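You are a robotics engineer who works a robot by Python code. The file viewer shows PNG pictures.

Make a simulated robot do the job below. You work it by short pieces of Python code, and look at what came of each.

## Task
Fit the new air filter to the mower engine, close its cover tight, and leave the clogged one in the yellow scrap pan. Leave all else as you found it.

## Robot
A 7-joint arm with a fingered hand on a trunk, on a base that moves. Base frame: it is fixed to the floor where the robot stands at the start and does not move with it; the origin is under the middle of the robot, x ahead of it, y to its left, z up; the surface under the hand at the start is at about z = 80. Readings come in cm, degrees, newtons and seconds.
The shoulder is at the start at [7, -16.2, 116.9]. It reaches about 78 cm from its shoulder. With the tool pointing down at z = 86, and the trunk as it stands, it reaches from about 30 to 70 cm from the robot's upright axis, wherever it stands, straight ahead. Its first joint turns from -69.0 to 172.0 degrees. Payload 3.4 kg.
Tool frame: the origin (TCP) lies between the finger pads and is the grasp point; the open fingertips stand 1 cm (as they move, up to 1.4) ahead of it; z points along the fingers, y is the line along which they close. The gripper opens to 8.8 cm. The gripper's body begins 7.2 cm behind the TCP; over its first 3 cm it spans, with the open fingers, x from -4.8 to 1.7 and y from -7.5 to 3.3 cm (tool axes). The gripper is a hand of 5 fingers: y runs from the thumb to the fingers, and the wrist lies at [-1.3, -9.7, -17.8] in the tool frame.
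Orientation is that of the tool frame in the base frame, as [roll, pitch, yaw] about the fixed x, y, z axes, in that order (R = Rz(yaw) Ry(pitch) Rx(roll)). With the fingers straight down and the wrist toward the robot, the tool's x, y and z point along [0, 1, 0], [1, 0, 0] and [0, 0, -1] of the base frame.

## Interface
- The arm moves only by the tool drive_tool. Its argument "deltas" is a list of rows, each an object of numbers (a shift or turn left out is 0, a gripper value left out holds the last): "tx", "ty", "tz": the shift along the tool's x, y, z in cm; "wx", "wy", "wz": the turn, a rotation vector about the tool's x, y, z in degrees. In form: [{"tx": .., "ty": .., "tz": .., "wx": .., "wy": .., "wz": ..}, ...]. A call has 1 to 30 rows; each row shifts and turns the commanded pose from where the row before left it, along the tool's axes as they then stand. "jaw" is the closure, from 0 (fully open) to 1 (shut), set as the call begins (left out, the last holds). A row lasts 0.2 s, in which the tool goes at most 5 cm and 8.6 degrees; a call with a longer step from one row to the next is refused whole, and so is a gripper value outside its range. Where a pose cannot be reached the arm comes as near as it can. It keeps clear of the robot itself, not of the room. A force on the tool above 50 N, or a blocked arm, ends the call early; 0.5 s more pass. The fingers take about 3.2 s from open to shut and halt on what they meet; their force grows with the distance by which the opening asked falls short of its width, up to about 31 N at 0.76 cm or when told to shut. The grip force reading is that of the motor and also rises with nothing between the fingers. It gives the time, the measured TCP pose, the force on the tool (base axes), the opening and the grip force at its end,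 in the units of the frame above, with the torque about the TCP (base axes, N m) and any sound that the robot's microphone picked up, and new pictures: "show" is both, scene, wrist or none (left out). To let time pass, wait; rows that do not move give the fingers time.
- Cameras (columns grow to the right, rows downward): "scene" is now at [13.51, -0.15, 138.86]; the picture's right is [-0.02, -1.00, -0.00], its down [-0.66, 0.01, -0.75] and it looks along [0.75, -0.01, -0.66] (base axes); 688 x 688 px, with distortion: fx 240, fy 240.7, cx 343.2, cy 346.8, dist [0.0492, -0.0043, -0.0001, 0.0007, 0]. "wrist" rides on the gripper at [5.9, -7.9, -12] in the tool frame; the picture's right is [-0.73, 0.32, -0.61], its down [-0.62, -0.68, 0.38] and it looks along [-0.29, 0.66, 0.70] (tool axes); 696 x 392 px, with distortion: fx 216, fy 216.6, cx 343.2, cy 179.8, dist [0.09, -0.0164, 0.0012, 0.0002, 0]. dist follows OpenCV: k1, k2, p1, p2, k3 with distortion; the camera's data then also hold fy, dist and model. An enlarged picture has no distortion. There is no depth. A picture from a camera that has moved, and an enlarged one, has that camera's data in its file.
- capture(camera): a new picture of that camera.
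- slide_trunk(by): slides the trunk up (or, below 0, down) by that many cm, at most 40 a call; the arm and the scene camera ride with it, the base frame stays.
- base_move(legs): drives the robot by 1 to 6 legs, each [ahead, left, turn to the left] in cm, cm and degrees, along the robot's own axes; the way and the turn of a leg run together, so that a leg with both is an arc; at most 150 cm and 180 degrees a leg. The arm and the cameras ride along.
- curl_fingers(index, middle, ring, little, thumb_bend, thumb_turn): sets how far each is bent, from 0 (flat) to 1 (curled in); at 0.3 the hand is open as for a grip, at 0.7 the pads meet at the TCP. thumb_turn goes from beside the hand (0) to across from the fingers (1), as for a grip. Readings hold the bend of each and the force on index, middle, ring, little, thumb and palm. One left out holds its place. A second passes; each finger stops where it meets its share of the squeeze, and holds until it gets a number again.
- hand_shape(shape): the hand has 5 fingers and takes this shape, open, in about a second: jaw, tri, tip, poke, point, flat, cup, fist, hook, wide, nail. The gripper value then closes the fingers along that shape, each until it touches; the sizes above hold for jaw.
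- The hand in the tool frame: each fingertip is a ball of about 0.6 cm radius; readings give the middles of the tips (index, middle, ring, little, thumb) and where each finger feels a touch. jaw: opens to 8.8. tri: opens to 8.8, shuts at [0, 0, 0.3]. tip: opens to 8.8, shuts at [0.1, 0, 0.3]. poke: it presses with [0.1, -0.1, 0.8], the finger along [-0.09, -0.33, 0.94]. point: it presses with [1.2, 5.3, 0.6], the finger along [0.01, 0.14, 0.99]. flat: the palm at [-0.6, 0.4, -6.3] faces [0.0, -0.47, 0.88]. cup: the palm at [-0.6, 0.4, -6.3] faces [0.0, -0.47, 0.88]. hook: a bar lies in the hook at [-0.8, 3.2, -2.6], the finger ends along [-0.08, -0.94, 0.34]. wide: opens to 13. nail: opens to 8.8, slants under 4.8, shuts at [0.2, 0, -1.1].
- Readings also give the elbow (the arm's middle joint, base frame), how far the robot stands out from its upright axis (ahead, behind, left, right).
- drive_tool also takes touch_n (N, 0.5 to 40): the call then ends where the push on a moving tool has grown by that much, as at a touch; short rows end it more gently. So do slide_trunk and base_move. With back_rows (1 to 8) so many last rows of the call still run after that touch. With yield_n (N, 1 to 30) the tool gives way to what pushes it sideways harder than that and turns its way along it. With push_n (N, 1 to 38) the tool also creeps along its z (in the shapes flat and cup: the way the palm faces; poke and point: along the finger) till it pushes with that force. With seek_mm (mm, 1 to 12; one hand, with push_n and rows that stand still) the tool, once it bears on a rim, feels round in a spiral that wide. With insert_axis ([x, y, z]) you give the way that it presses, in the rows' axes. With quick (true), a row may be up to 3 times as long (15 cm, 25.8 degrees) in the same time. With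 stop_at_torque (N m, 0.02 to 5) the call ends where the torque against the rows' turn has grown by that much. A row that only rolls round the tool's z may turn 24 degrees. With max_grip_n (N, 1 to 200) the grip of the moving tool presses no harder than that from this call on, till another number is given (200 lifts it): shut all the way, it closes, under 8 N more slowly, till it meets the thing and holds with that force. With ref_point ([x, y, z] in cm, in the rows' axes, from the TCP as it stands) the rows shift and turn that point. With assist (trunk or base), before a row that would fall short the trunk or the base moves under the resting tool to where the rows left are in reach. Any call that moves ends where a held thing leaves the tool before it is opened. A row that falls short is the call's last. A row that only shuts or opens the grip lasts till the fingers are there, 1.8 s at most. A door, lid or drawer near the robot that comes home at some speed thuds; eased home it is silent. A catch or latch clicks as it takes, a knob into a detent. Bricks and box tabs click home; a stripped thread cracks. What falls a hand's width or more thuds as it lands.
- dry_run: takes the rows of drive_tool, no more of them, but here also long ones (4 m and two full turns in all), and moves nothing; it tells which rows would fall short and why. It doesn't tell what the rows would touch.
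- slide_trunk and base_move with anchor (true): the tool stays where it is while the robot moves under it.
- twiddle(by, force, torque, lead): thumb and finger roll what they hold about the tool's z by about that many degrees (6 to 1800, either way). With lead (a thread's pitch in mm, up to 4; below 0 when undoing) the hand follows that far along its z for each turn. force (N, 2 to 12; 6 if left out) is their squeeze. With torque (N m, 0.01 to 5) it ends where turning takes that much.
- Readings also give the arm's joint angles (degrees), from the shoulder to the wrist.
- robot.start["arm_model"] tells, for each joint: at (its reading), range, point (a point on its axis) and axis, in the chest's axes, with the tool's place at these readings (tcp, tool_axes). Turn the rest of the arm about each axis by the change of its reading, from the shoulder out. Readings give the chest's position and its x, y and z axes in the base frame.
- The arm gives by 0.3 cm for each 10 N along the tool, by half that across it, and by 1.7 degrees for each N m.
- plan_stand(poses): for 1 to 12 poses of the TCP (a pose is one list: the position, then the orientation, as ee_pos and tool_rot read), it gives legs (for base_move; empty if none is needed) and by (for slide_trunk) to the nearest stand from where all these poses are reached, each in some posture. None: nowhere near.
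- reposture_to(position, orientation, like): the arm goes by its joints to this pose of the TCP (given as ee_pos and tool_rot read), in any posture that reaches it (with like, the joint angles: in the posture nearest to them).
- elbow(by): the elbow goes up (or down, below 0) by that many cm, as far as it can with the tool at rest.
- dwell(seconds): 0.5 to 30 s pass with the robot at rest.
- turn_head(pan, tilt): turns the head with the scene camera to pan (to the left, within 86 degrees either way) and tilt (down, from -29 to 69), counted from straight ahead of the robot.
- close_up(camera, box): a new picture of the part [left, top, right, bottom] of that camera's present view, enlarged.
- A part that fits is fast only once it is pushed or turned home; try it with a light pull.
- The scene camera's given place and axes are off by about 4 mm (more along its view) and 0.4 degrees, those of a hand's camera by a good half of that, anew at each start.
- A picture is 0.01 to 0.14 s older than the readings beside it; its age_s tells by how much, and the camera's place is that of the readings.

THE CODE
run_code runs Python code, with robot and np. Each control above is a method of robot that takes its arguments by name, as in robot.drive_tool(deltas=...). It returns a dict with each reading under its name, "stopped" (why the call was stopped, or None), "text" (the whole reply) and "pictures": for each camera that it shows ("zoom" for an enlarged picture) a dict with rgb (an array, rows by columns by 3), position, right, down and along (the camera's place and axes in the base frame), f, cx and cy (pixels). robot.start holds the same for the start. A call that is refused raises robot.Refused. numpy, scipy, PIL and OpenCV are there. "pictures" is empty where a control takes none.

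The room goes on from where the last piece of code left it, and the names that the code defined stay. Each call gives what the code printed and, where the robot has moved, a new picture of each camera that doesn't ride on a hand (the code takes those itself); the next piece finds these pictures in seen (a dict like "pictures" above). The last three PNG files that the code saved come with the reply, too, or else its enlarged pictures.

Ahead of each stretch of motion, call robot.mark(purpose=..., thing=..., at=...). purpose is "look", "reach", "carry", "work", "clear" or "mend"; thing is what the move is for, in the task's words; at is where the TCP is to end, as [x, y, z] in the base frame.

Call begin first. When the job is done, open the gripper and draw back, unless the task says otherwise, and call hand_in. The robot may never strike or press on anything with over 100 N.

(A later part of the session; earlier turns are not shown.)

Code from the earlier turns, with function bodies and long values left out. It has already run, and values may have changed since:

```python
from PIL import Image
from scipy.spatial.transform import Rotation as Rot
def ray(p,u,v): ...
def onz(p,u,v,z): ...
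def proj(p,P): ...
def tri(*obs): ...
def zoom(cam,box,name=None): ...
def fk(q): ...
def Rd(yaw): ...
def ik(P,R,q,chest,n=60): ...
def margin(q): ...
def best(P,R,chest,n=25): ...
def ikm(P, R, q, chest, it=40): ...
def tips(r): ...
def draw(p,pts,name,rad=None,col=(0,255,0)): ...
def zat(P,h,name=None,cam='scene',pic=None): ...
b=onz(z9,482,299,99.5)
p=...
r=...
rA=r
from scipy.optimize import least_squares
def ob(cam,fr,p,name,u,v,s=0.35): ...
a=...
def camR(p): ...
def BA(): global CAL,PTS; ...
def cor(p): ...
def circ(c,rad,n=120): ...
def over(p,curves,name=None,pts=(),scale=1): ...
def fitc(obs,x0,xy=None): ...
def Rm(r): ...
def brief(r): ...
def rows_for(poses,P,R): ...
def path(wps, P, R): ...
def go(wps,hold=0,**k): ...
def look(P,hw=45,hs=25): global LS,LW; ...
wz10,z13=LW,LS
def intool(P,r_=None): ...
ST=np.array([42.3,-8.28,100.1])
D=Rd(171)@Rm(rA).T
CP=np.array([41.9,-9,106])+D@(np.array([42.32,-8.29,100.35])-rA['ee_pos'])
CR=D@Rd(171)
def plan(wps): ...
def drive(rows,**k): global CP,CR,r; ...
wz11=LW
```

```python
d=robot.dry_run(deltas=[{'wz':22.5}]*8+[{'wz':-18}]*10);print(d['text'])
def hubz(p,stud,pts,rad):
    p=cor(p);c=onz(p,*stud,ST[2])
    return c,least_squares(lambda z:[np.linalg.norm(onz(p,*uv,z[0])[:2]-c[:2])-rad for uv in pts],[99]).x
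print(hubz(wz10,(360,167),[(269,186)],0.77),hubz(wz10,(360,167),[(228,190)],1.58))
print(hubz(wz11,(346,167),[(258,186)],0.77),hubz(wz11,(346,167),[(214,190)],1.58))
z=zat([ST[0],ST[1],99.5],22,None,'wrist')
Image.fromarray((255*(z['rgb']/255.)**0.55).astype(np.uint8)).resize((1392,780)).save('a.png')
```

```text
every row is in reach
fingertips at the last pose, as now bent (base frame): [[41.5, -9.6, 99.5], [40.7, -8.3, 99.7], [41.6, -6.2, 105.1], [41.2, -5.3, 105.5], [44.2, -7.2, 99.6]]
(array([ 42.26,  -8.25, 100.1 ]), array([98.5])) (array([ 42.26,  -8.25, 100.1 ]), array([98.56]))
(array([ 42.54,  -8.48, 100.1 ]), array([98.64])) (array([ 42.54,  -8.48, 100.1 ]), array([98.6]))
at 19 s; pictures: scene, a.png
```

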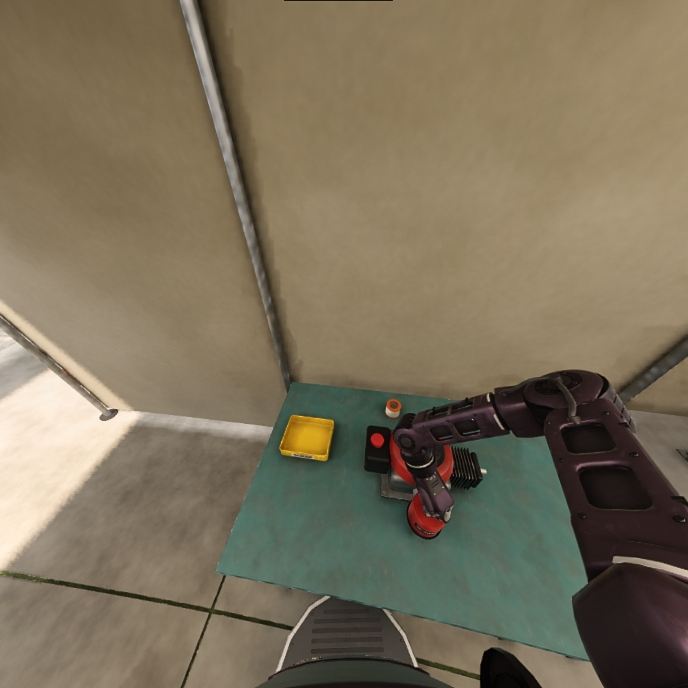

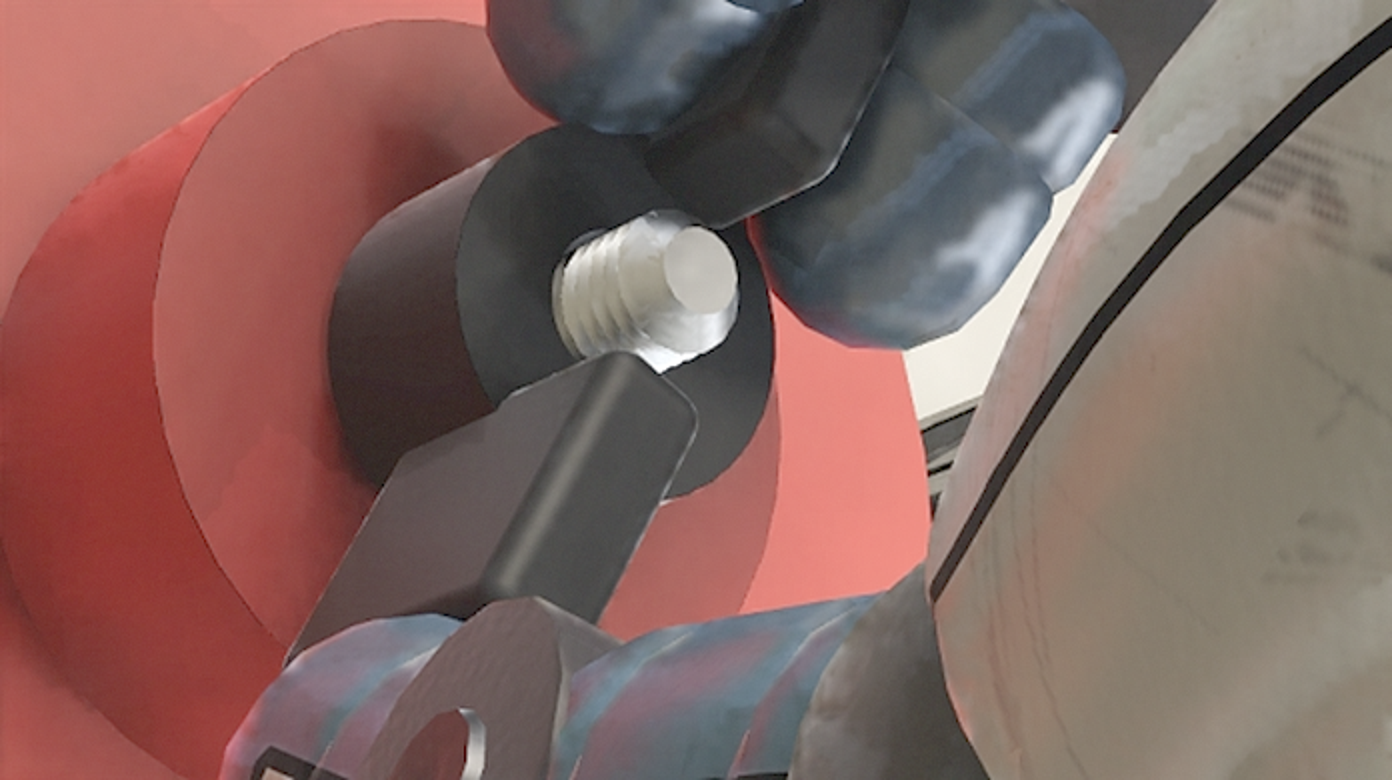

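```python
drive([{'tz':0}]*5+[{'wz':19}]*5,jaw=0.36)
go([([ST[0],ST[1],99.58],206,0.2)],hold=6,jaw=1.0,max_grip_n=10)
look([ST[0],ST[1],99.5])
```

```text
STOP: None | time=22.5 ee_pos=[42.35, -8.31, 99.95] tool_rot=[180.0, -0.2, -154.1] wrist_force=[-0.5, 0.3, 0.7] ft_torque=[-0.02, -0.04, -0.03] grip_width=5.74 gripper_force=0.0 finger forces=[0.0, 0.0, 0.0, 0.0, 0.1, 0.1] joint angles=[72.4, 58.3, -120.2, 98.3, 121.7, -43.9, -102.8] tips [[0.71, 3.37, 0.48], [-0.87, 3.4, 0.29], [0.0, -3.6, 0.36]] chest [  9.86  12.07 143.06] {"joints allow a turn about the tool's z of": [40.0, -160.0]}
   cmd [42.27 -8.28 99.92] [-180.    0. -154.]
STOP: None | time=24.5 ee_pos=[42.31, -8.16, 99.64] tool_rot=[179.8, -0.2, -153.9] wrist_force=[0.4, 1.8, 1.3] ft_torque=[0.01, -0.02, 0.0] grip_width=0.66 gripper_force=4.9 finger forces=[0.8, 1.8, 0.0, 0.0, 1.2, 0.0] joint angles=[71.7, 58.0, -120.0, 97.7, 121.9, -43.9, -103.6] tips [[0.74, 0.78, 0.47], [-0.69, 0.76, 0.38], [-0.03, -1.57, 0.35]] chest [  9.86  12.12 143.06] {'mean force': [-0.17, -0.01, 0.13], 'touch': [[0.45, 0.42, 0.39], [-0.54, 0.43, 0.46], None, None, [0.0, -0.96, 0.29]], "joints allow a turn about the tool's z of": [40.0, -160.0]}
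   cmd [42.3  -8.28 99.58] [-180.    0. -154.]
at 25 s; pictures: scene, a.png, b.png
```

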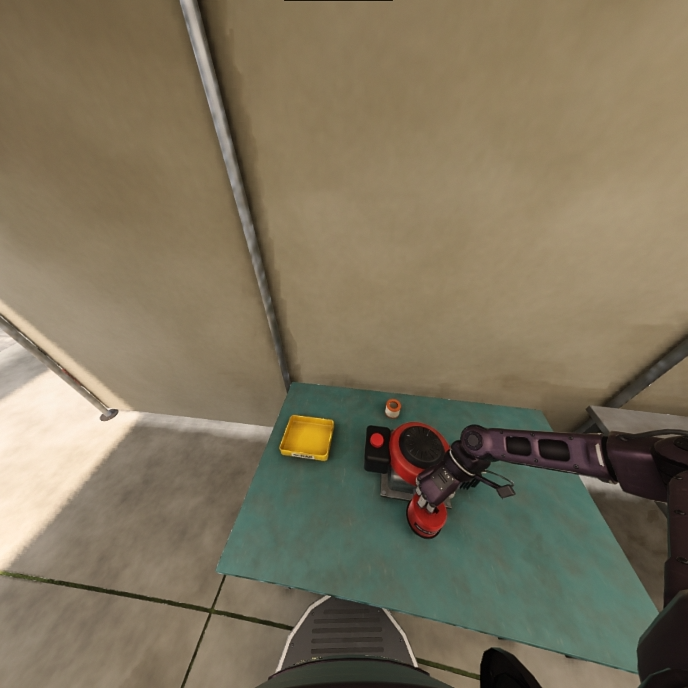

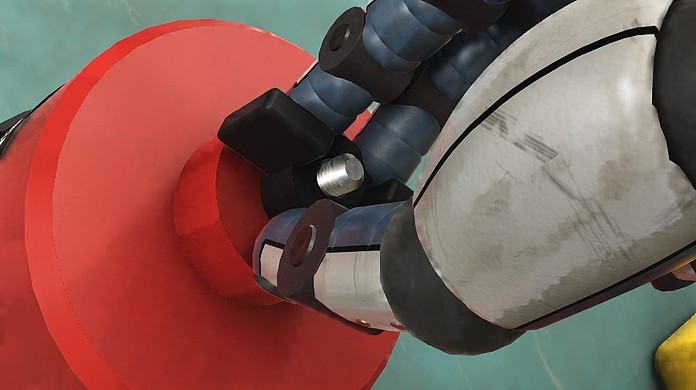

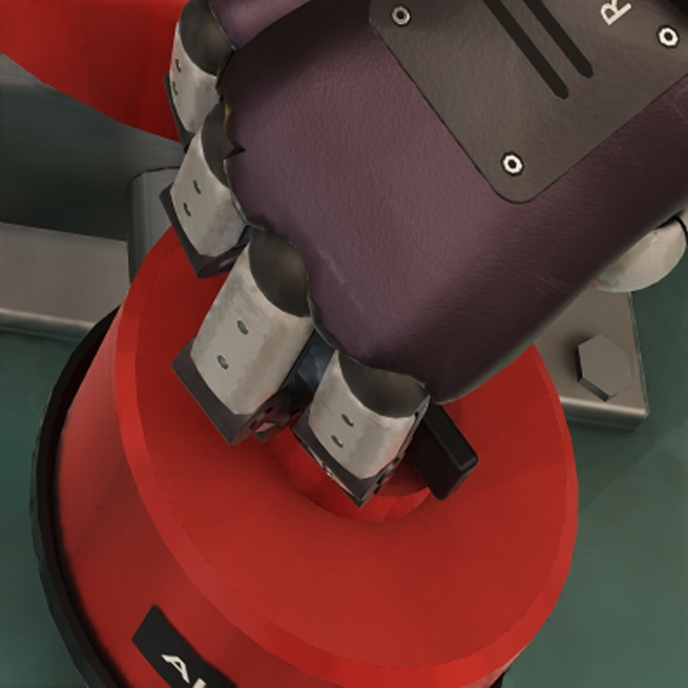

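```python
def nutview(name='a.png',box=(285,190,375,241)):
    z=zoom('wrist',box)
    Image.fromarray((255*(z['rgb']/255.)**0.55).astype(np.uint8)).save(name);return z
n0=nutview('a.png')
drive([{'wz':-15}]*8,stop_at_torque=0.5)
n1=nutview('b.png')
drive([{'tz':-0.15}]*3,touch_n=5)
n2=nutview('c.png')
```

```text
STOP: None | time=26.6 ee_pos=[42.33, -8.27, 99.56] tool_rot=[179.7, 0.0, -34.1] wrist_force=[-2.0, -3.8, 0.5] ft_torque=[-0.04, 0.01, -0.03] grip_width=0.52 gripper_force=10.3 finger forces=[10.0, 5.8, 0.0, 0.0, 8.4, 0.0] joint angles=[83.3, 27.0, -139.1, 104.6, 85.4, -75.6, -155.6] tips [[0.78, 0.79, 0.54], [-0.8, 0.83, 0.26], [0.16, -1.24, 0.13]] chest [  9.92  11.88 142.93] {'touch': [[0.62, 0.48, 0.46], [-0.51, 0.53, 0.33], None, None, [0.13, -0.81, 0.19]], "joints allow a turn about the tool's z of": [160.0, -40.0]}
   cmd [42.3  -8.28 99.58] [180.   0. -34.]
STOP: stopped in row 3: the force on the tool changed by as much as was asked; the commanded pose now lies on the row's line, as far along as the tool got | time=28.0 ee_pos=[42.3, -8.24, 99.77] tool_rot=[179.9, 0.0, -34.1] wrist_force=[-0.6, -1.7, -0.1] ft_torque=[-0.04, 0.03, -0.02] grip_width=0.52 gripper_force=9.6 finger forces=[9.3, 5.4, 0.1, 0.0, 8.7, 0.1] joint angles=[83.4, 27.2, -139.0, 104.8, 85.3, -75.5, -155.5] tips [[0.78, 0.79, 0.54], [-0.8, 0.83, 0.26], [-0.12, -1.25, 0.2]] chest [  9.96  11.87 142.95] {'touch': [[0.65, 0.56, 0.43], [-0.52, 0.51, 0.39], None, None, [0.0, -0.85, 0.21]], "joints allow a turn about the tool's z of": [160.0, -40.0], 'stopped in row 3': "the force on the tool changed by as much as was asked; the commanded pose now lies on the row's line, as far along as the tool got"}
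   cmd [42.3  -8.24 99.77] [179.9  -0.  -34.1]
at 28 s; pictures: scene, a.png, b.png, c.png
```

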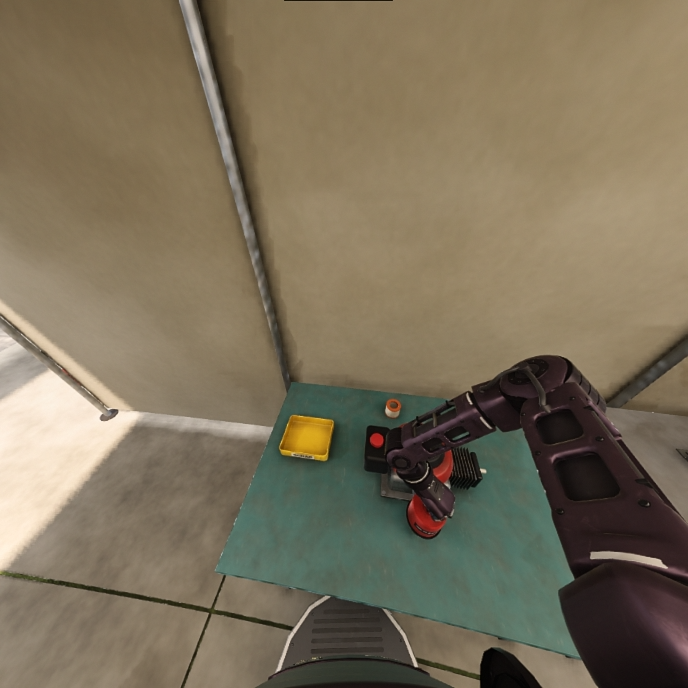

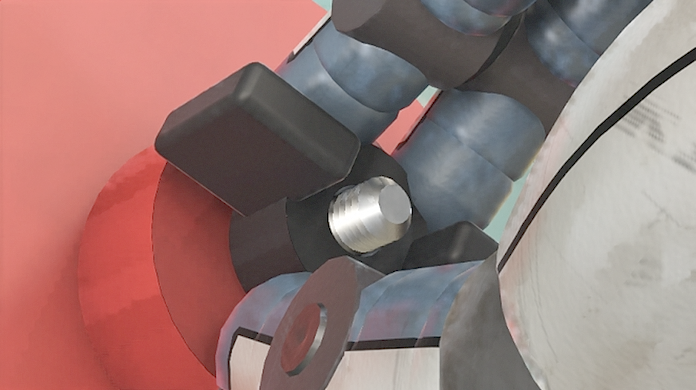

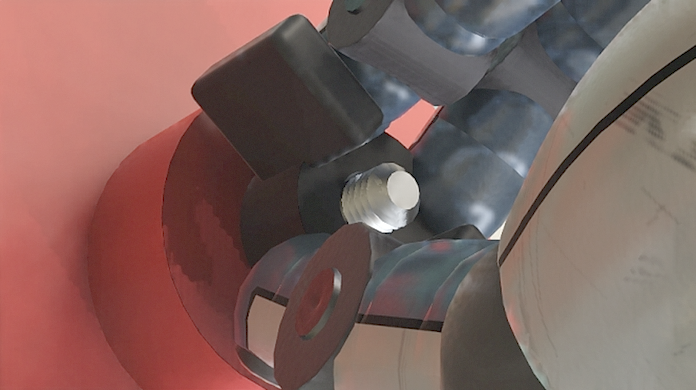

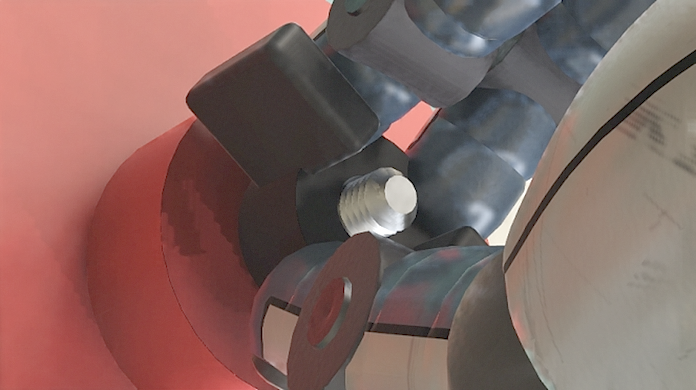

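```python
def yaw_now(): return Rot.from_matrix(CR).as_euler('xyz',degrees=True)[2]%360
def roll(to,step=22.5):
    a=yaw_now()-to;n=int(np.ceil(abs(a)/step-1e-6));return [{'wz':float(a/n)}]*n
def undo(z,y0=140,y1=326):
    drive([{'tz':0}]*7+roll(y0,23.5),jaw=0.38)
    go([([42.35,-8.3,z],y0,0.3)],hold=8,jaw=1.0,max_grip_n=10)
    a=nutview('a.png')
    drive(roll(y1,19),stop_at_torque=0.5)
    b=nutview('b.png')
    drive([{'tz':-0.2}]*3,touch_n=5)
    c=nutview('c.png');return a,b,c
n3=undo(99.72)
```

```text
STOP: None | time=33.3 ee_pos=[42.21, -8.33, 99.91] tool_rot=[-180.0, 0.0, 140.0] wrist_force=[-0.5, 0.1, 0.0] ft_torque=[-0.03, 0.01, -0.04] grip_width=5.55 gripper_force=0.0 finger forces=[0.0, 0.1, 0.1, 0.1, 0.0, 0.0] joint angles=[40.8, 73.0, -92.6, 117.4, 34.3, -19.4, 20.2] tips [[0.65, 3.4, 0.35], [-0.88, 3.29, 0.38], [0.01, -3.36, 0.25]] chest [  9.81  11.97 142.96] {"joints allow a turn about the tool's z of": [70.0, 0.0]}
   cmd [42.3  -8.24 99.77] [-179.9     0.01  140.  ]
STOP: None | time=35.6 ee_pos=[42.3, -8.31, 99.62] tool_rot=[179.9, 0.0, 140.1] wrist_force=[1.3, 1.8, -0.2] ft_torque=[-0.01, 0.01, -0.03] grip_width=0.77 gripper_force=6.7 finger forces=[3.8, 5.9, 0.1, 0.0, 6.4, 0.1] joint angles=[40.8, 72.8, -92.7, 117.0, 34.3, -19.1, 20.0] tips [[0.78, 0.75, 0.35], [-0.7, 0.81, 0.42], [0.0, -1.32, 0.19]] chest [  9.81  12.19 142.96] {'mean force': [0.44, 0.49, 0.17], 'touch': [[0.46, 0.5, 0.41], [-0.52, 0.49, 0.37], None, None, [0.02, -0.95, 0.23]], "joints allow a turn about the tool's z of": [70.0, 0.0]}
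   cmd [42.35 -8.3  99.72] [180.   0. 140.]
STOP: None | time=38.6 ee_pos=[42.37, -8.52, 99.79] tool_rot=[180.0, 0.1, -34.0] wrist_force=[-3.0, 0.3, -0.8] ft_torque=[-0.03, 0.03, -0.05] grip_width=0.68 gripper_force=10.1 finger forces=[5.7, 6.6, 0.1, 0.0, 8.6, 0.0] joint angles=[82.3, 28.5, -137.4, 104.7, 84.3, -76.9, -156.2] tips [[0.78, 0.75, 0.35], [-0.7, 0.81, 0.42], [-0.03, -1.22, 0.19]] chest [  9.81  12.24 142.99] {'touch': [[0.65, 0.5, 0.4], [-0.56, 0.48, 0.46], None, None, [0.14, -0.77, 0.17]], "joints allow a turn about the tool's z of": [160.0, -40.0]}
   cmd [42.35 -8.3  99.72] [180.   0. -34.]
STOP: stopped in row 3: the force on the tool changed by as much as was asked; the commanded pose now lies on the row's line, as far along as the tool got | time=39.9 ee_pos=[42.2, -8.38, 100.27] tool_rot=[179.7, 0.2, -33.7] wrist_force=[-2.1, -0.7, 7.5] ft_torque=[0.01, 0.01, -0.03] grip_width=0.6 gripper_force=10.1 finger forces=[4.4, 5.5, 0.1, 0.1, 13.4, 0.0] joint angles=[82.9, 28.6, -137.2, 105.4, 84.5, -77.6, -156.3] tips [[0.69, 0.7, 0.32], [-0.81, 0.7, 0.37], [0.0, -0.73, 0.14]] chest [  9.7   12.08 143.03] {'touch': [[0.76, 0.41, 0.4], [-0.42, 0.33, 0.93], None, None, [-0.14, -0.62, 0.59]], "joints allow a turn about the tool's z of": [160.0, -40.0], 'stopped in row 3': "the force on the tool changed by as much as was asked; the commanded pose now lies on the row's line, as far along as the tool got"}
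   cmd [ 42.2   -8.38 100.27] [179.7   0.2 -33.7]
at 40 s; pictures: scene, a.png, b.png, c.png
```

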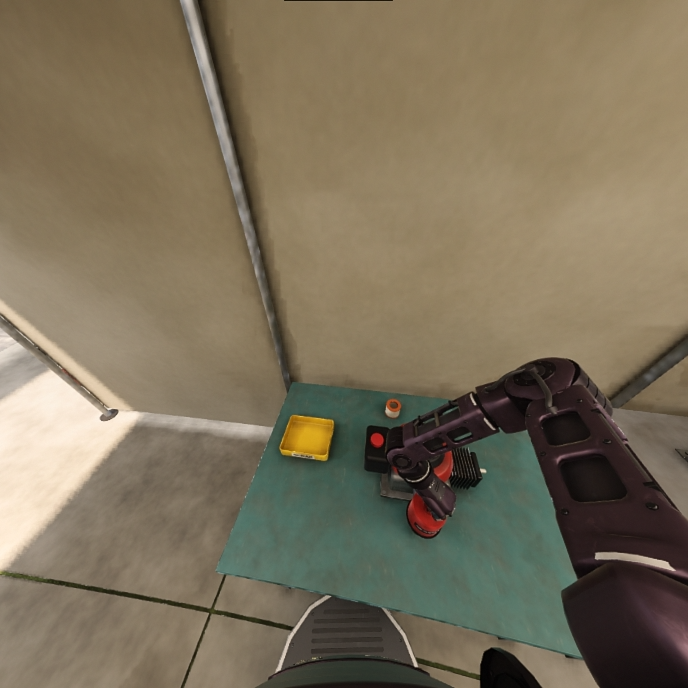

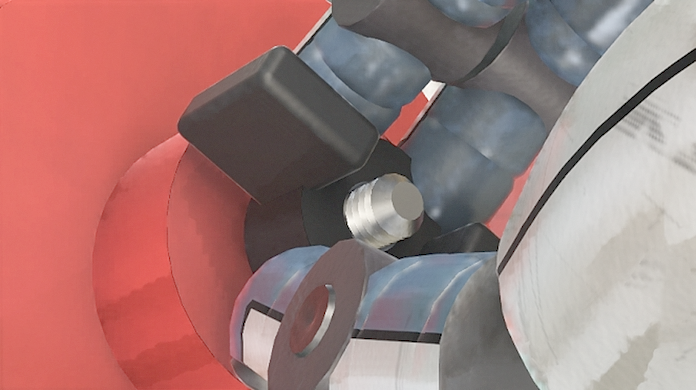

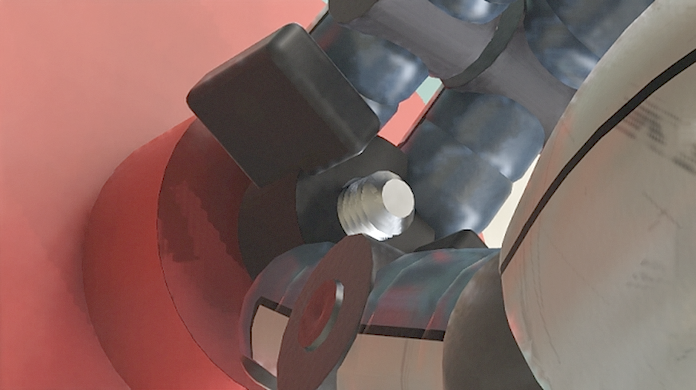

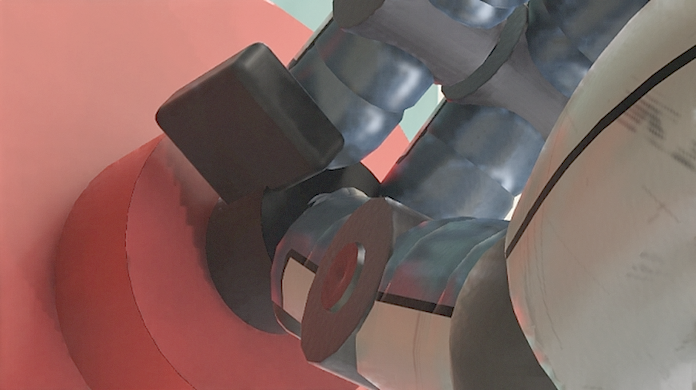

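```python
def undo(z,y0=140,y1=326,pull=0.25):
    drive([{'tz':0}]*6+roll(y0,23.5),jaw=0.38)
    go([([42.35,-8.3,z],y0,0.3)],hold=7,jaw=1.0,max_grip_n=10)
    a=nutview('a.png')
    drive(roll(y1,21)+[{'tz':-pull/2}]*2)
    b=nutview('b.png');return a,b
n4=undo(99.52)
```

```text
STOP: None | time=45.8 ee_pos=[42.38, -8.47, 99.92] tool_rot=[179.7, 0.1, 139.7] wrist_force=[0.9, 0.6, 0.0] ft_torque=[0.0, 0.01, -0.02] grip_width=5.36 gripper_force=0.0 finger forces=[0.0, 0.0, 0.0, 0.0, 0.1, 0.0] joint angles=[41.3, 73.3, -92.9, 117.7, 33.4, -19.4, 21.3] tips [[0.79, 3.37, 0.31], [-0.66, 3.27, 0.3], [0.02, -3.44, 0.21]] chest [  9.7   12.02 142.84] {"joints allow a turn about the tool's z of": [70.0, 0.0]}
   cmd [ 42.2   -8.38 100.27] [-179.68   -0.17  140.  ]
STOP: None | time=48.2 ee_pos=[42.53, -8.38, 99.24] tool_rot=[179.7, 0.1, 139.8] wrist_force=[0.6, 0.5, 3.0] ft_torque=[0.0, 0.01, -0.01] grip_width=1.74 gripper_force=9.7 finger forces=[3.9, 5.3, 0.1, 0.0, 8.4, 0.0] joint angles=[40.4, 72.2, -92.6, 116.3, 32.5, -18.8, 21.7] tips [[0.75, 1.11, 0.37], [-0.72, 1.41, 0.3], [0.01, -1.71, 0.2]] chest [  9.73  12.05 142.84] {'mean force': [0.05, -0.05, 1.41], 'touch': [[0.38, 1.22, 0.92], [-0.39, 1.17, 0.97], None, None, [-0.03, -1.78, 0.88]], "joints allow a turn about the tool's z of": [70.0, 0.0]}
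   cmd [42.35 -8.3  99.52] [180.   0. 140.]
STOP: None | time=51.3 ee_pos=[42.12, -8.3, 99.35] tool_rot=[-179.8, 0.3, -34.3] wrist_force=[-7.5, 0.9, -2.4] ft_torque=[-0.01, 0.05, -0.07] grip_width=1.51 gripper_force=10.2 finger forces=[5.7, 8.7, 0.1, 0.1, 7.6, 0.1] joint angles=[81.6, 28.6, -136.8, 104.4, 84.0, -76.9, -156.0] tips [[0.77, 1.27, 0.32], [-0.88, 1.44, 0.38], [0.12, -1.3, 0.12]] chest [  9.6  12.1 142.8] {'touch': [[0.79, 1.06, 0.71], [-0.44, 1.17, 1.01], None, None, [0.13, -0.91, 0.25]], "joints allow a turn about the tool's z of": [220.0, -40.0]}
   cmd [42.35 -8.3  99.77] [180.   0. -34.]
at 51 s; pictures: scene, a.png, b.png
```

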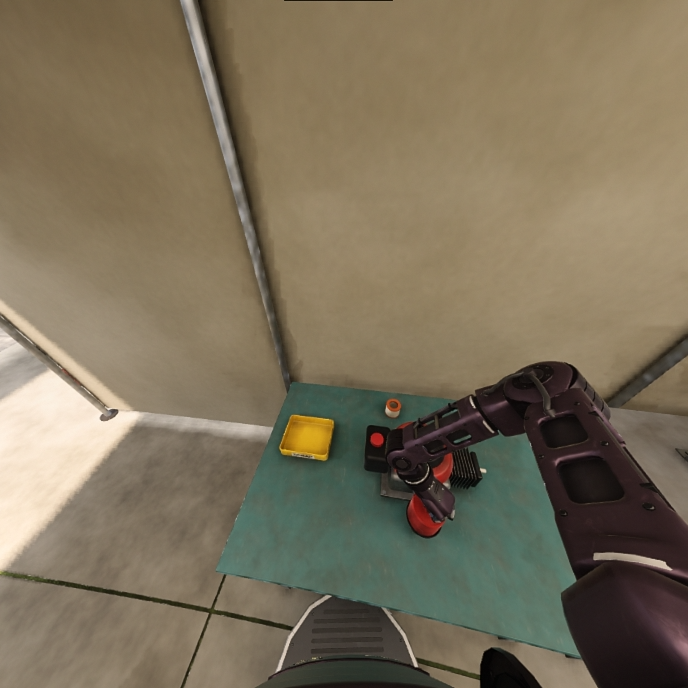

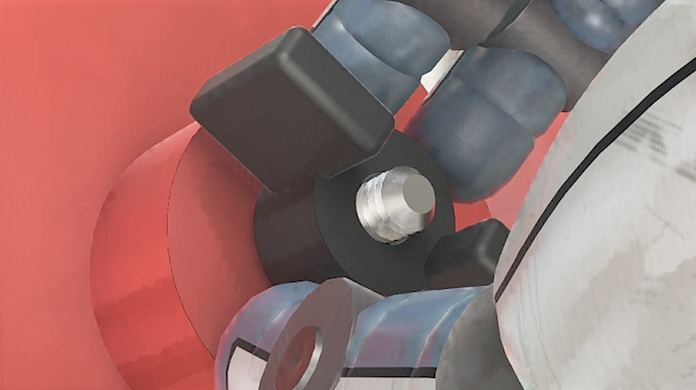

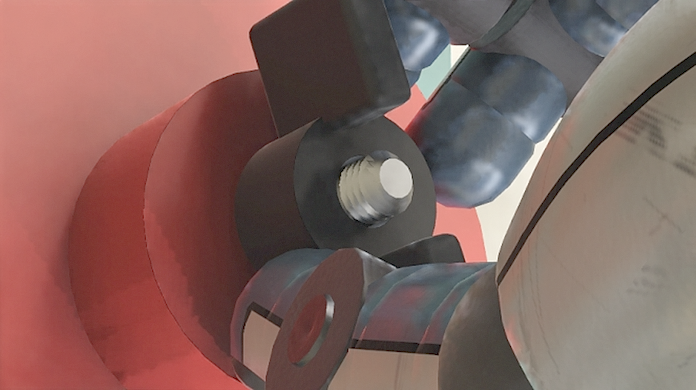

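```python
import re,ast
def dtips(rows):
    t=robot.dry_run(deltas=rows)['text'];return np.array(ast.literal_eval(re.search(r'base frame\): (\[\[.*\]\])',t).group(1))),t
Rs=Rd(326);Ra=Rot.from_euler('xyz',[179.7,0.2,-33.7],degrees=True).as_matrix()
CP=np.array([42.33,-8.32,99.94])+Rs@Ra.T@(CP-np.array([42.2,-8.38,100.27]));CR=Rs@Ra.T@CR
print(CP,Rot.from_matrix(CR).as_euler('xyz',degrees=True))
def cmdpos():
    out=[]
    for k in range(4):
        e=np.array([0.025,0.025,0.025])*k
        T,_=dtips([dict(zip(('tx','ty','tz'),map(float,CR.T@e)))])
        out.append((T-e-np.array(r['fingertips'])@CR.T).mean(0))
    return np.mean(out,0)
print(cmdpos())
T0_,_=dtips([{'tz':0}])
for ax in('tx','tz'):
    T,t=dtips([{ax:-200}]);print(ax,(T-T0_).mean(0),t[:100])
print(-200*CR[:,0],-200*CR[:,2])
p=cor(n4[1]);a=onz(p,279,137,99.0);b=onz(p,250,30,99.0);print(a,b,np.degrees(np.arctan2(*(b-a)[1::-1])))
p=cor(n4[0]);a=onz(p,274,193,99.0);b=onz(p,190,112,99.0);print(a,b,np.degrees(np.arctan2(*(b-a)[1::-1])))
```

```text
[42.48 -8.24 99.44] [-179.7   -0.2  -34.3]
[42.48 -8.25 99.4 ]
Traceback (most recent call last):
  File "code25", line 18, in <module>
    T,t=dtips([{ax:-200}]);print(ax,(T-T0_).mean(0),t[:100])
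        ~~~~~^^^^^^^^^^^^^
  File "code25", line 4, in dtips
    t=robot.dry_run(deltas=rows)['text'];return np.array(ast.literal_eval(re.search(r'base frame\): (\[\[.*\]\])',t).group(1))),t
      ~~~~~~~~~~~~~^^^^^^^^^^^^^
Refused: -200 is not a number from -150 to 150
at 51 s; pictures: scene
```

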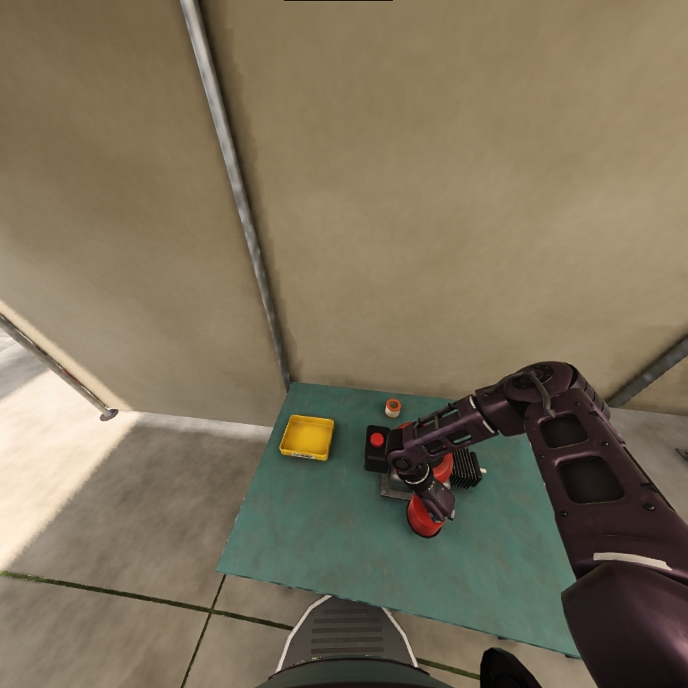

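```python
CP=(CP+cmdpos())/2
def drive(rows,**k):
    global r,CP,CR
    r=robot.drive_tool(deltas=rows,**k);Rs_=[CR]
    for w in rows:
        v=np.array([w.get(a,0) for a in('wx','wy','wz')],float)
        Rs_+=[CR@Rot.from_rotvec(v*s,degrees=True).as_matrix() for s in np.linspace(0,1,60)]
        CP=CP+CR@np.array([w.get(a,0) for a in('tx','ty','tz')]);CR=Rs_[-1]
    if r['stopped'] or 'push_n' in k or 'yield_n' in k:
        M=Rm(r);CR=M if 'yield_n' in k else max(Rs_,key=lambda R:np.trace(R.T@M));CP=cmdpos()
    brief(r);print('   cmd',CP,Rot.from_matrix(CR).as_euler('xyz',degrees=True));return r
p=cor(n4[1]);a=onz(p,279,137,99.0);b=onz(p,250,30,99.0);print(a,b,np.degrees(np.arctan2(*(b-a)[1::-1])))
p=cor(n4[0]);a=onz(p,274,193,99.0);b=onz(p,190,112,99.0);print(a,b,np.degrees(np.arctan2(*(b-a)[1::-1])))
for p,uv in[(n0,(394,204)),(n1,(403,190)),(n2,(400,195)),(n3[0],(406,200)),(n3[1],(397,198)),(n4[0],(418,193)),(n4[1],(396,179))]: print(onz(cor(p),*uv,100.1))
print(tri(*[(cor(p),*uv) for p,uv in[(n0,(394,204)),(n1,(403,190)),(n2,(400,195)),(n3[0],(406,200)),(n3[1],(397,198)),(n4[0],(418,193)),(n4[1],(396,179)),(wz10,(360,167)),(wz11,(346,167))]]))
```

```text
[42.84 -9.16 99.  ] [ 43.04 -10.19  99.  ] -78.95934868820248
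[41.55 -7.83 99.  ] [40.83 -7.04 99.  ] 132.4700437428532
[ 42.19  -8.43 100.1 ]
[ 42.64  -8.33 100.1 ]
[ 42.67  -8.48 100.1 ]
[ 42.38  -8.26 100.1 ]
[ 42.67  -8.41 100.1 ]
[ 42.28  -8.18 100.1 ]
[ 42.4   -8.47 100.1 ]
(array([42.41, -8.36, 99.97]), [0.2, 0.11, 0.21, 0.13, 0.17, 0.21, 0.15, 0.19, 0.12])
at 51 s; pictures: scene
```

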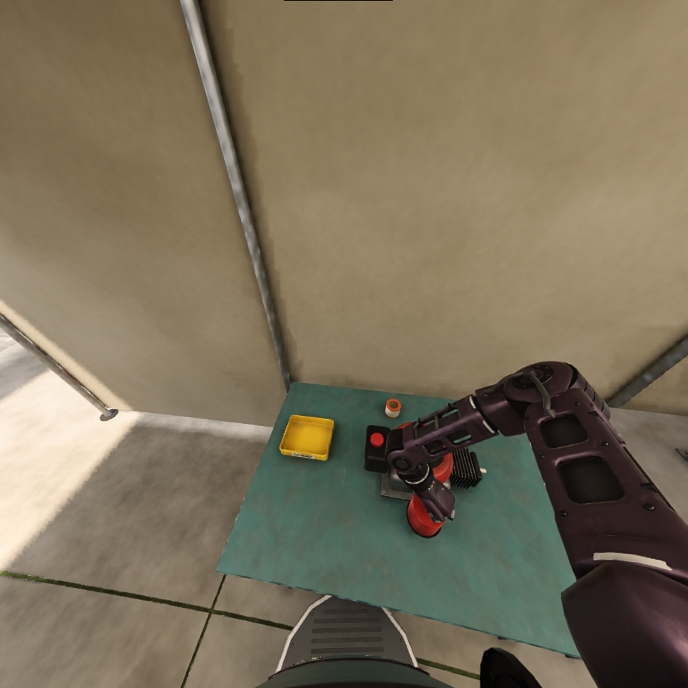

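```python
ST=np.array([42.36,-8.32,100.0])
def undo(z,y0,y1,pull=0.3):
    rows=[{'tz':0}]*6+roll(y0,23.5)
    t=robot.dry_run(deltas=rows)['text'];assert t.startswith('every'),t
    drive(rows,jaw=0.38)
    go([([ST[0],ST[1],z],y0,0.3)],hold=7,jaw=1.0,max_grip_n=10)
    a=nutview('a.png')
    assert r['grip_width']<1.1
    drive(roll(y1,21.5)+[{'tz':-pull/2}]*2)
    b=nutview('b.png');return a,b
n5=undo(99.56,101,291)
```

```text
STOP: None | time=57.9 ee_pos=[42.54, -8.27, 99.43] tool_rot=[179.7, -0.1, 101.1] wrist_force=[-0.2, 0.0, -0.2] ft_torque=[0.02, 0.02, 0.01] grip_width=5.32 gripper_force=0.1 finger forces=[0.1, 0.0, 0.1, 0.0, 0.0, 0.1] joint angles=[75.8, 58.5, -144.4, 126.1, 164.2, 55.2, -65.4] tips [[0.75, 3.26, 0.29], [-0.72, 3.35, 0.44], [0.02, -3.41, 0.14]] chest [  9.89  12.17 142.8 ] {"joints allow a turn about the tool's z of": [0.0, -270.0]}
   cmd [42.48 -8.24 99.42] [179.65  -0.07 101.  ]
STOP: None | time=60.0 ee_pos=[42.38, -8.33, 99.5] tool_rot=[179.7, -0.2, 101.0] wrist_force=[2.0, 0.9, -0.7] ft_torque=[0.02, 0.03, -0.04] grip_width=1.01 gripper_force=10.0 finger forces=[2.8, 1.3, 0.0, 0.1, 2.3, 0.1] joint angles=[76.7, 58.1, -145.8, 126.2, 163.7, 55.4, -64.3] tips [[0.84, 0.91, 0.43], [-0.69, 1.08, 0.28], [0.07, -1.19, 0.23]] chest [  9.93  11.98 142.86] {'mean force': [0.49, 0.0, 0.06], 'touch': [[0.61, 0.56, 0.4], [-0.49, 0.59, 0.33], None, None, [-0.1, -0.78, 0.24]], "joints allow a turn about the tool's z of": [0.0, -260.0]}
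   cmd [42.36 -8.32 99.56] [180.   0. 101.]
STOP: None | time=62.8 ee_pos=[42.42, -8.45, 99.63] tool_rot=[-180.0, 0.2, -68.9] wrist_force=[-0.7, -1.2, -4.4] ft_torque=[0.01, 0.01, -0.05] grip_width=0.73 gripper_force=10.0 finger forces=[6.0, 4.6, 0.0, 0.0, 5.7, 0.0] joint angles=[78.8, 35.7, -128.8, 95.9, 100.2, -74.9, -144.8] tips [[0.74, 0.95, 0.42], [-0.69, 0.95, 0.32], [-0.13, -1.05, 0.22]] chest [  9.96  11.95 142.85] {'touch': [[0.55, 0.66, 0.42], [-0.52, 0.6, 0.26], None, None, [0.0, -0.69, 0.17]], "joints allow a turn about the tool's z of": [130.0, -70.0]}
   cmd [42.36 -8.32 99.86] [180.   0. -69.]
at 63 s; pictures: scene, a.png, b.png
```

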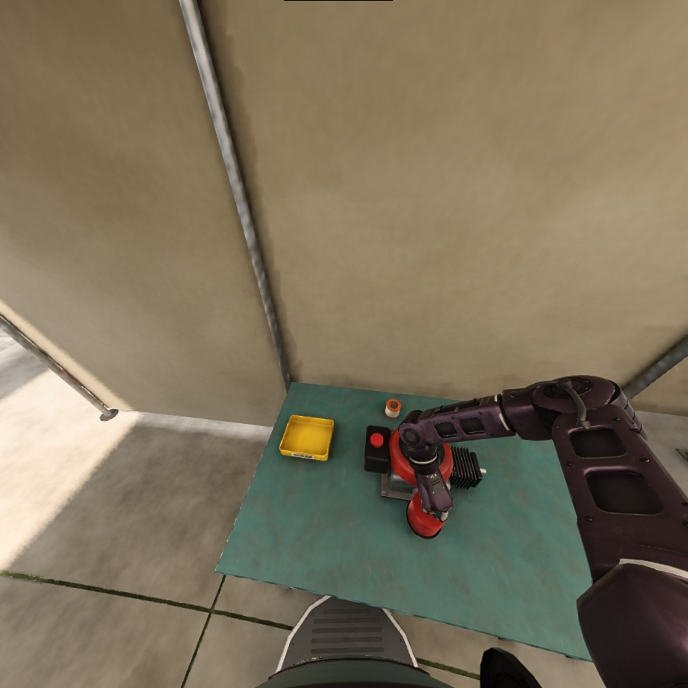

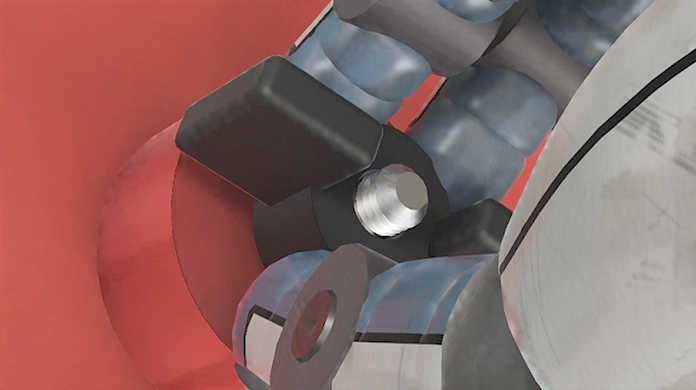

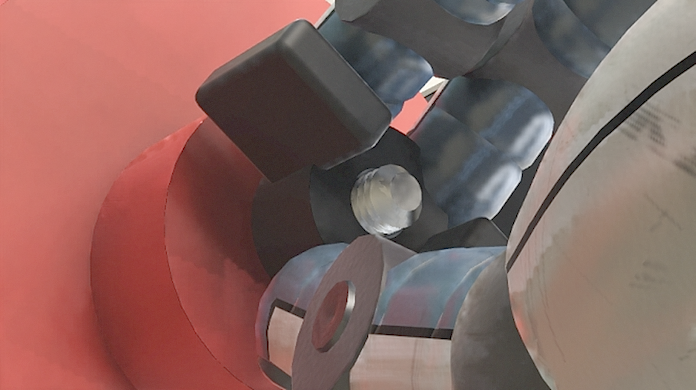

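```python
n6=undo(99.6,106,316)
```

```text
STOP: None | time=67.9 ee_pos=[42.37, -8.31, 99.97] tool_rot=[179.7, -0.1, 105.7] wrist_force=[0.4, -0.1, -0.4] ft_torque=[-0.01, 0.02, 0.03] grip_width=5.54 gripper_force=0.1 finger forces=[0.1, 0.0, 0.1, 0.1, 0.0, 0.1] joint angles=[14.6, 68.9, -68.1, 125.8, 0.4, -46.0, 69.3] tips [[0.72, 3.27, 0.33], [-0.78, 3.28, 0.28], [0.02, -3.46, 0.26]] chest [  9.73  12.16 143.02] {"joints allow a turn about the tool's z of": [30.0, -30.0]}
   cmd [42.36 -8.32 99.86] [180.   0. 106.]
STOP: None | time=70.0 ee_pos=[42.4, -8.34, 99.57] tool_rot=[179.7, 0.0, 105.9] wrist_force=[0.2, -0.1, -0.3] ft_torque=[0.02, -0.03, 0.01] grip_width=0.82 gripper_force=10.4 finger forces=[3.9, 3.7, 0.0, 0.0, 6.6, 0.0] joint angles=[14.5, 68.7, -68.2, 125.3, 0.0, -45.6, 69.3] tips [[0.84, 0.87, 0.31], [-0.7, 0.93, 0.24], [0.0, -1.22, 0.32]] chest [  9.77  12.13 143.02] {'mean force': [0.28, 0.15, 0.21], 'touch': [[0.49, 0.56, 0.33], [-0.6, 0.6, 0.28], None, None, [0.05, -0.78, 0.29]], "joints allow a turn about the tool's z of": [30.0, -30.0]}
   cmd [42.36 -8.32 99.6 ] [180.   0. 106.]
STOP: None | time=73.2 ee_pos=[42.36, -8.39, 99.71] tool_rot=[-179.9, 0.2, -43.7] wrist_force=[-2.3, 0.8, -5.1] ft_torque=[0.01, 0.04, -0.01] grip_width=0.76 gripper_force=10.1 finger forces=[6.0, 4.9, 0.0, 0.0, 7.2, 0.0] joint angles=[81.5, 30.4, -134.7, 102.1, 89.2, -76.8, -153.3] tips [[0.76, 0.98, 0.44], [-0.81, 0.84, 0.35], [0.04, -1.09, 0.13]] chest [  9.92  11.96 142.89] {'touch': [[0.72, 0.62, 0.38], [-0.64, 0.48, 0.38], None, None, [-0.07, -0.7, 0.17]], "joints allow a turn about the tool's z of": [150.0, -50.0]}
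   cmd [42.36 -8.32 99.9 ] [180.   0. -44.]
at 73 s; pictures: scene, a.png, b.png
```

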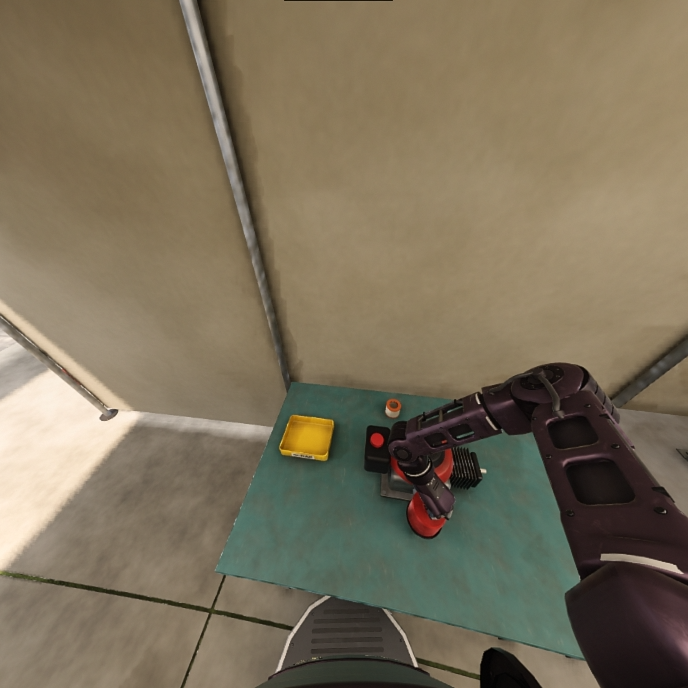

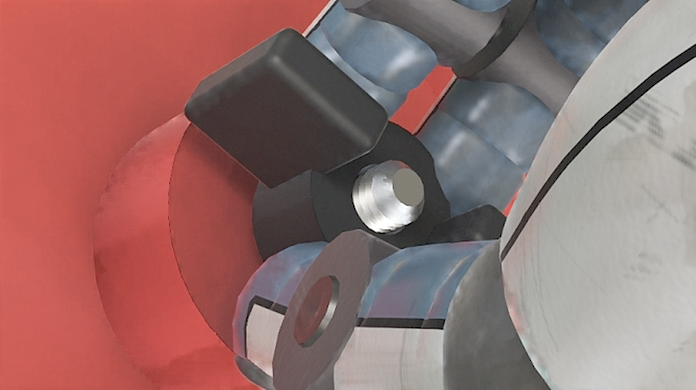

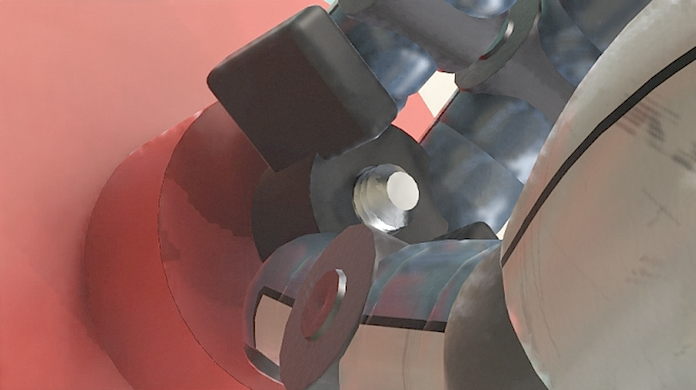

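```python
n7=undo(99.64,124,316)
```

```text
STOP: None | time=78.9 ee_pos=[42.3, -8.38, 99.94] tool_rot=[180.0, -0.2, 124.2] wrist_force=[0.0, 0.1, 0.7] ft_torque=[0.01, 0.0, 0.01] grip_width=5.48 gripper_force=0.0 finger forces=[0.1, 0.1, 0.1, 0.1, 0.0, 0.0] joint angles=[26.4, 72.5, -78.8, 122.2, 11.8, -30.4, 49.8] tips [[0.68, 3.3, 0.36], [-0.65, 3.4, 0.28], [0.01, -3.36, 0.22]] chest [  9.8   12.   142.87] {"joints allow a turn about the tool's z of": [50.0, -20.0]}
   cmd [42.36 -8.32 99.9 ] [180.   0. 124.]
STOP: None | time=80.9 ee_pos=[42.3, -8.36, 99.79] tool_rot=[179.9, -0.2, 124.3] wrist_force=[0.5, 0.1, 0.5] ft_torque=[-0.01, 0.01, 0.0] grip_width=0.7 gripper_force=9.8 finger forces=[1.9, 2.4, 0.0, 0.0, 2.5, 0.1] joint angles=[26.2, 72.2, -78.8, 121.6, 11.5, -30.0, 49.9] tips [[0.81, 0.72, 0.42], [-0.65, 0.95, 0.39], [0.07, -1.42, 0.37]] chest [  9.81  12.01 142.87] {'mean force': [0.13, 0.26, 0.34], 'touch': [[0.56, 0.55, 0.4], [-0.49, 0.52, 0.38], None, None, [-0.01, -0.92, 0.24]], "joints allow a turn about the tool's z of": [50.0, -20.0]}
   cmd [42.36 -8.32 99.64] [180.   0. 124.]
STOP: None | time=84.1 ee_pos=[42.36, -8.46, 99.71] tool_rot=[179.8, 0.4, -43.9] wrist_force=[-2.2, -0.5, -6.8] ft_torque=[-0.01, 0.03, -0.05] grip_width=0.73 gripper_force=9.9 finger forces=[6.6, 4.8, 0.0, 0.0, 7.2, 0.0] joint angles=[81.4, 31.0, -133.9, 102.4, 89.1, -77.6, -153.2] tips [[0.81, 0.72, 0.42], [-0.82, 0.81, 0.39], [-0.05, -1.15, 0.17]] chest [ 10.02  11.95 142.76] {'touch': [[0.63, 0.5, 0.44], [-0.53, 0.55, 0.41], None, None, [0.03, -0.77, 0.21]], "joints allow a turn about the tool's z of": [150.0, -50.0]}
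   cmd [42.36 -8.32 99.94] [180.   0. -44.]
at 84 s; pictures: scene, a.png, b.png
```

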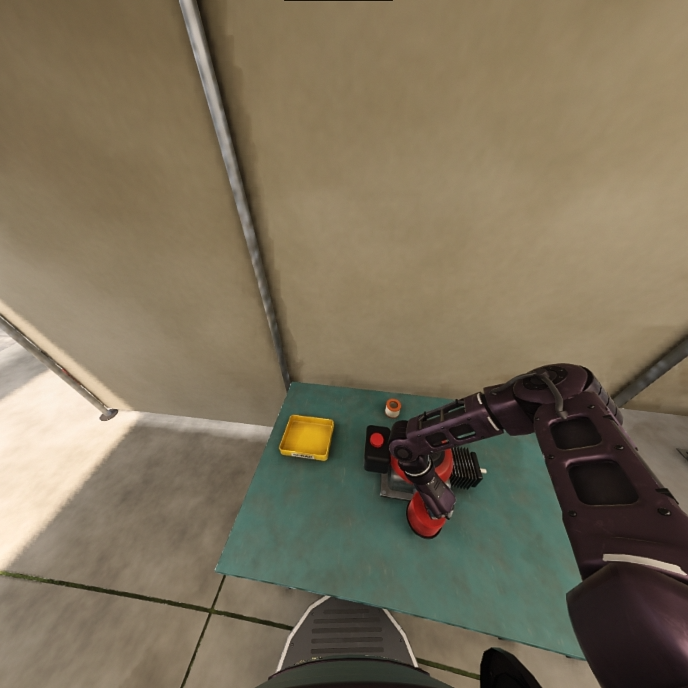

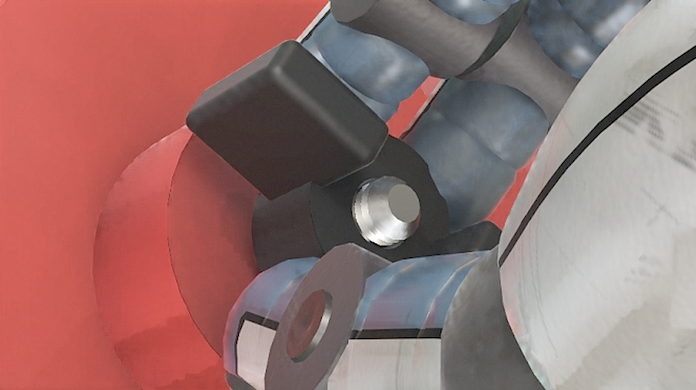

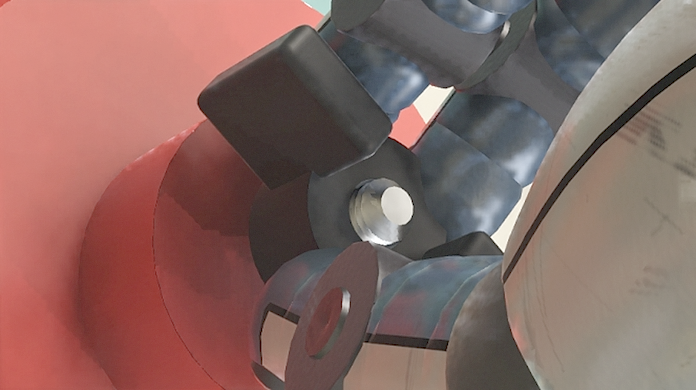

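```python
drive([{'tz':0}]*2+[{'tz':-0.9}]*3+roll(150,23.8),jaw=0.6)
r=robot.hand_shape(shape='poke');print(r['text'])
look([ST[0],ST[1],100.5],45,28)
```

```text
STOP: None | time=89.5 ee_pos=[42.52, -8.36, 102.68] tool_rot=[179.7, 0.1, 150.1] wrist_force=[0.1, 0.2, 0.1] ft_torque=[-0.04, -0.01, -0.02] grip_width=3.71 gripper_force=0.1 finger forces=[0.1, 0.1, 0.0, 0.1, 0.0, 0.1] joint angles=[71.8, 73.9, -122.0, 119.6, 56.1, -14.7, -1.4] tips [[0.76, 2.45, 0.31], [-0.69, 2.41, 0.31], [-0.01, -2.41, 0.2]] chest [  9.81  11.92 142.68] {"joints allow a turn about the tool's z of": [0.0, 0.0]}
   cmd [ 42.36  -8.32 102.64] [180.   0. 150.]
time: 91.1
ee_pos: [42.52, -8.37, 102.69]
tool_rot: [179.6, 0.2, 150.1]
wrist_force: [0.1, 0.1, 0.5]
ft_torque: [0.0, -0.03, -0.01]
grip_width: 0.0
gripper_force: 0.1
shape: poke
bend: [0.68, 0.9, 0.91, 0.92, 1.0, 0.94]
finger forces: [0.1, 0.0, 0.1, 0.1, 0.1, 0.1]
fingertips: [[0.14, 0.38, 0.35], [-0.69, -0.36, -3.59], [-2.1, -0.54, -4.12], [-3.17, -0.69, -4.78], [0.94, 0.08, -3.21]]
joint angles: [71.9, 73.9, -122.1, 119.6, 56.2, -14.7, -1.6]
elbow: [26.64, -32.9, 137.69]
trunk travel left (down, up): [-91.4, 2.6]
robot x, y, heading: [9.89, 12.3, 0.0]
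stands out: [38.1, 26.1, 26.1, 52.5]
chest position: [9.8, 11.91, 142.68]
chest axes: [[1.0, 0.0, -0.0002], [0.0, 1.0, 0.0022], [0.0002, -0.0022, 1.0]]
head pan, tilt: [-0.9, 41.4]
at 91 s; pictures: scene, a.png, b.png
```

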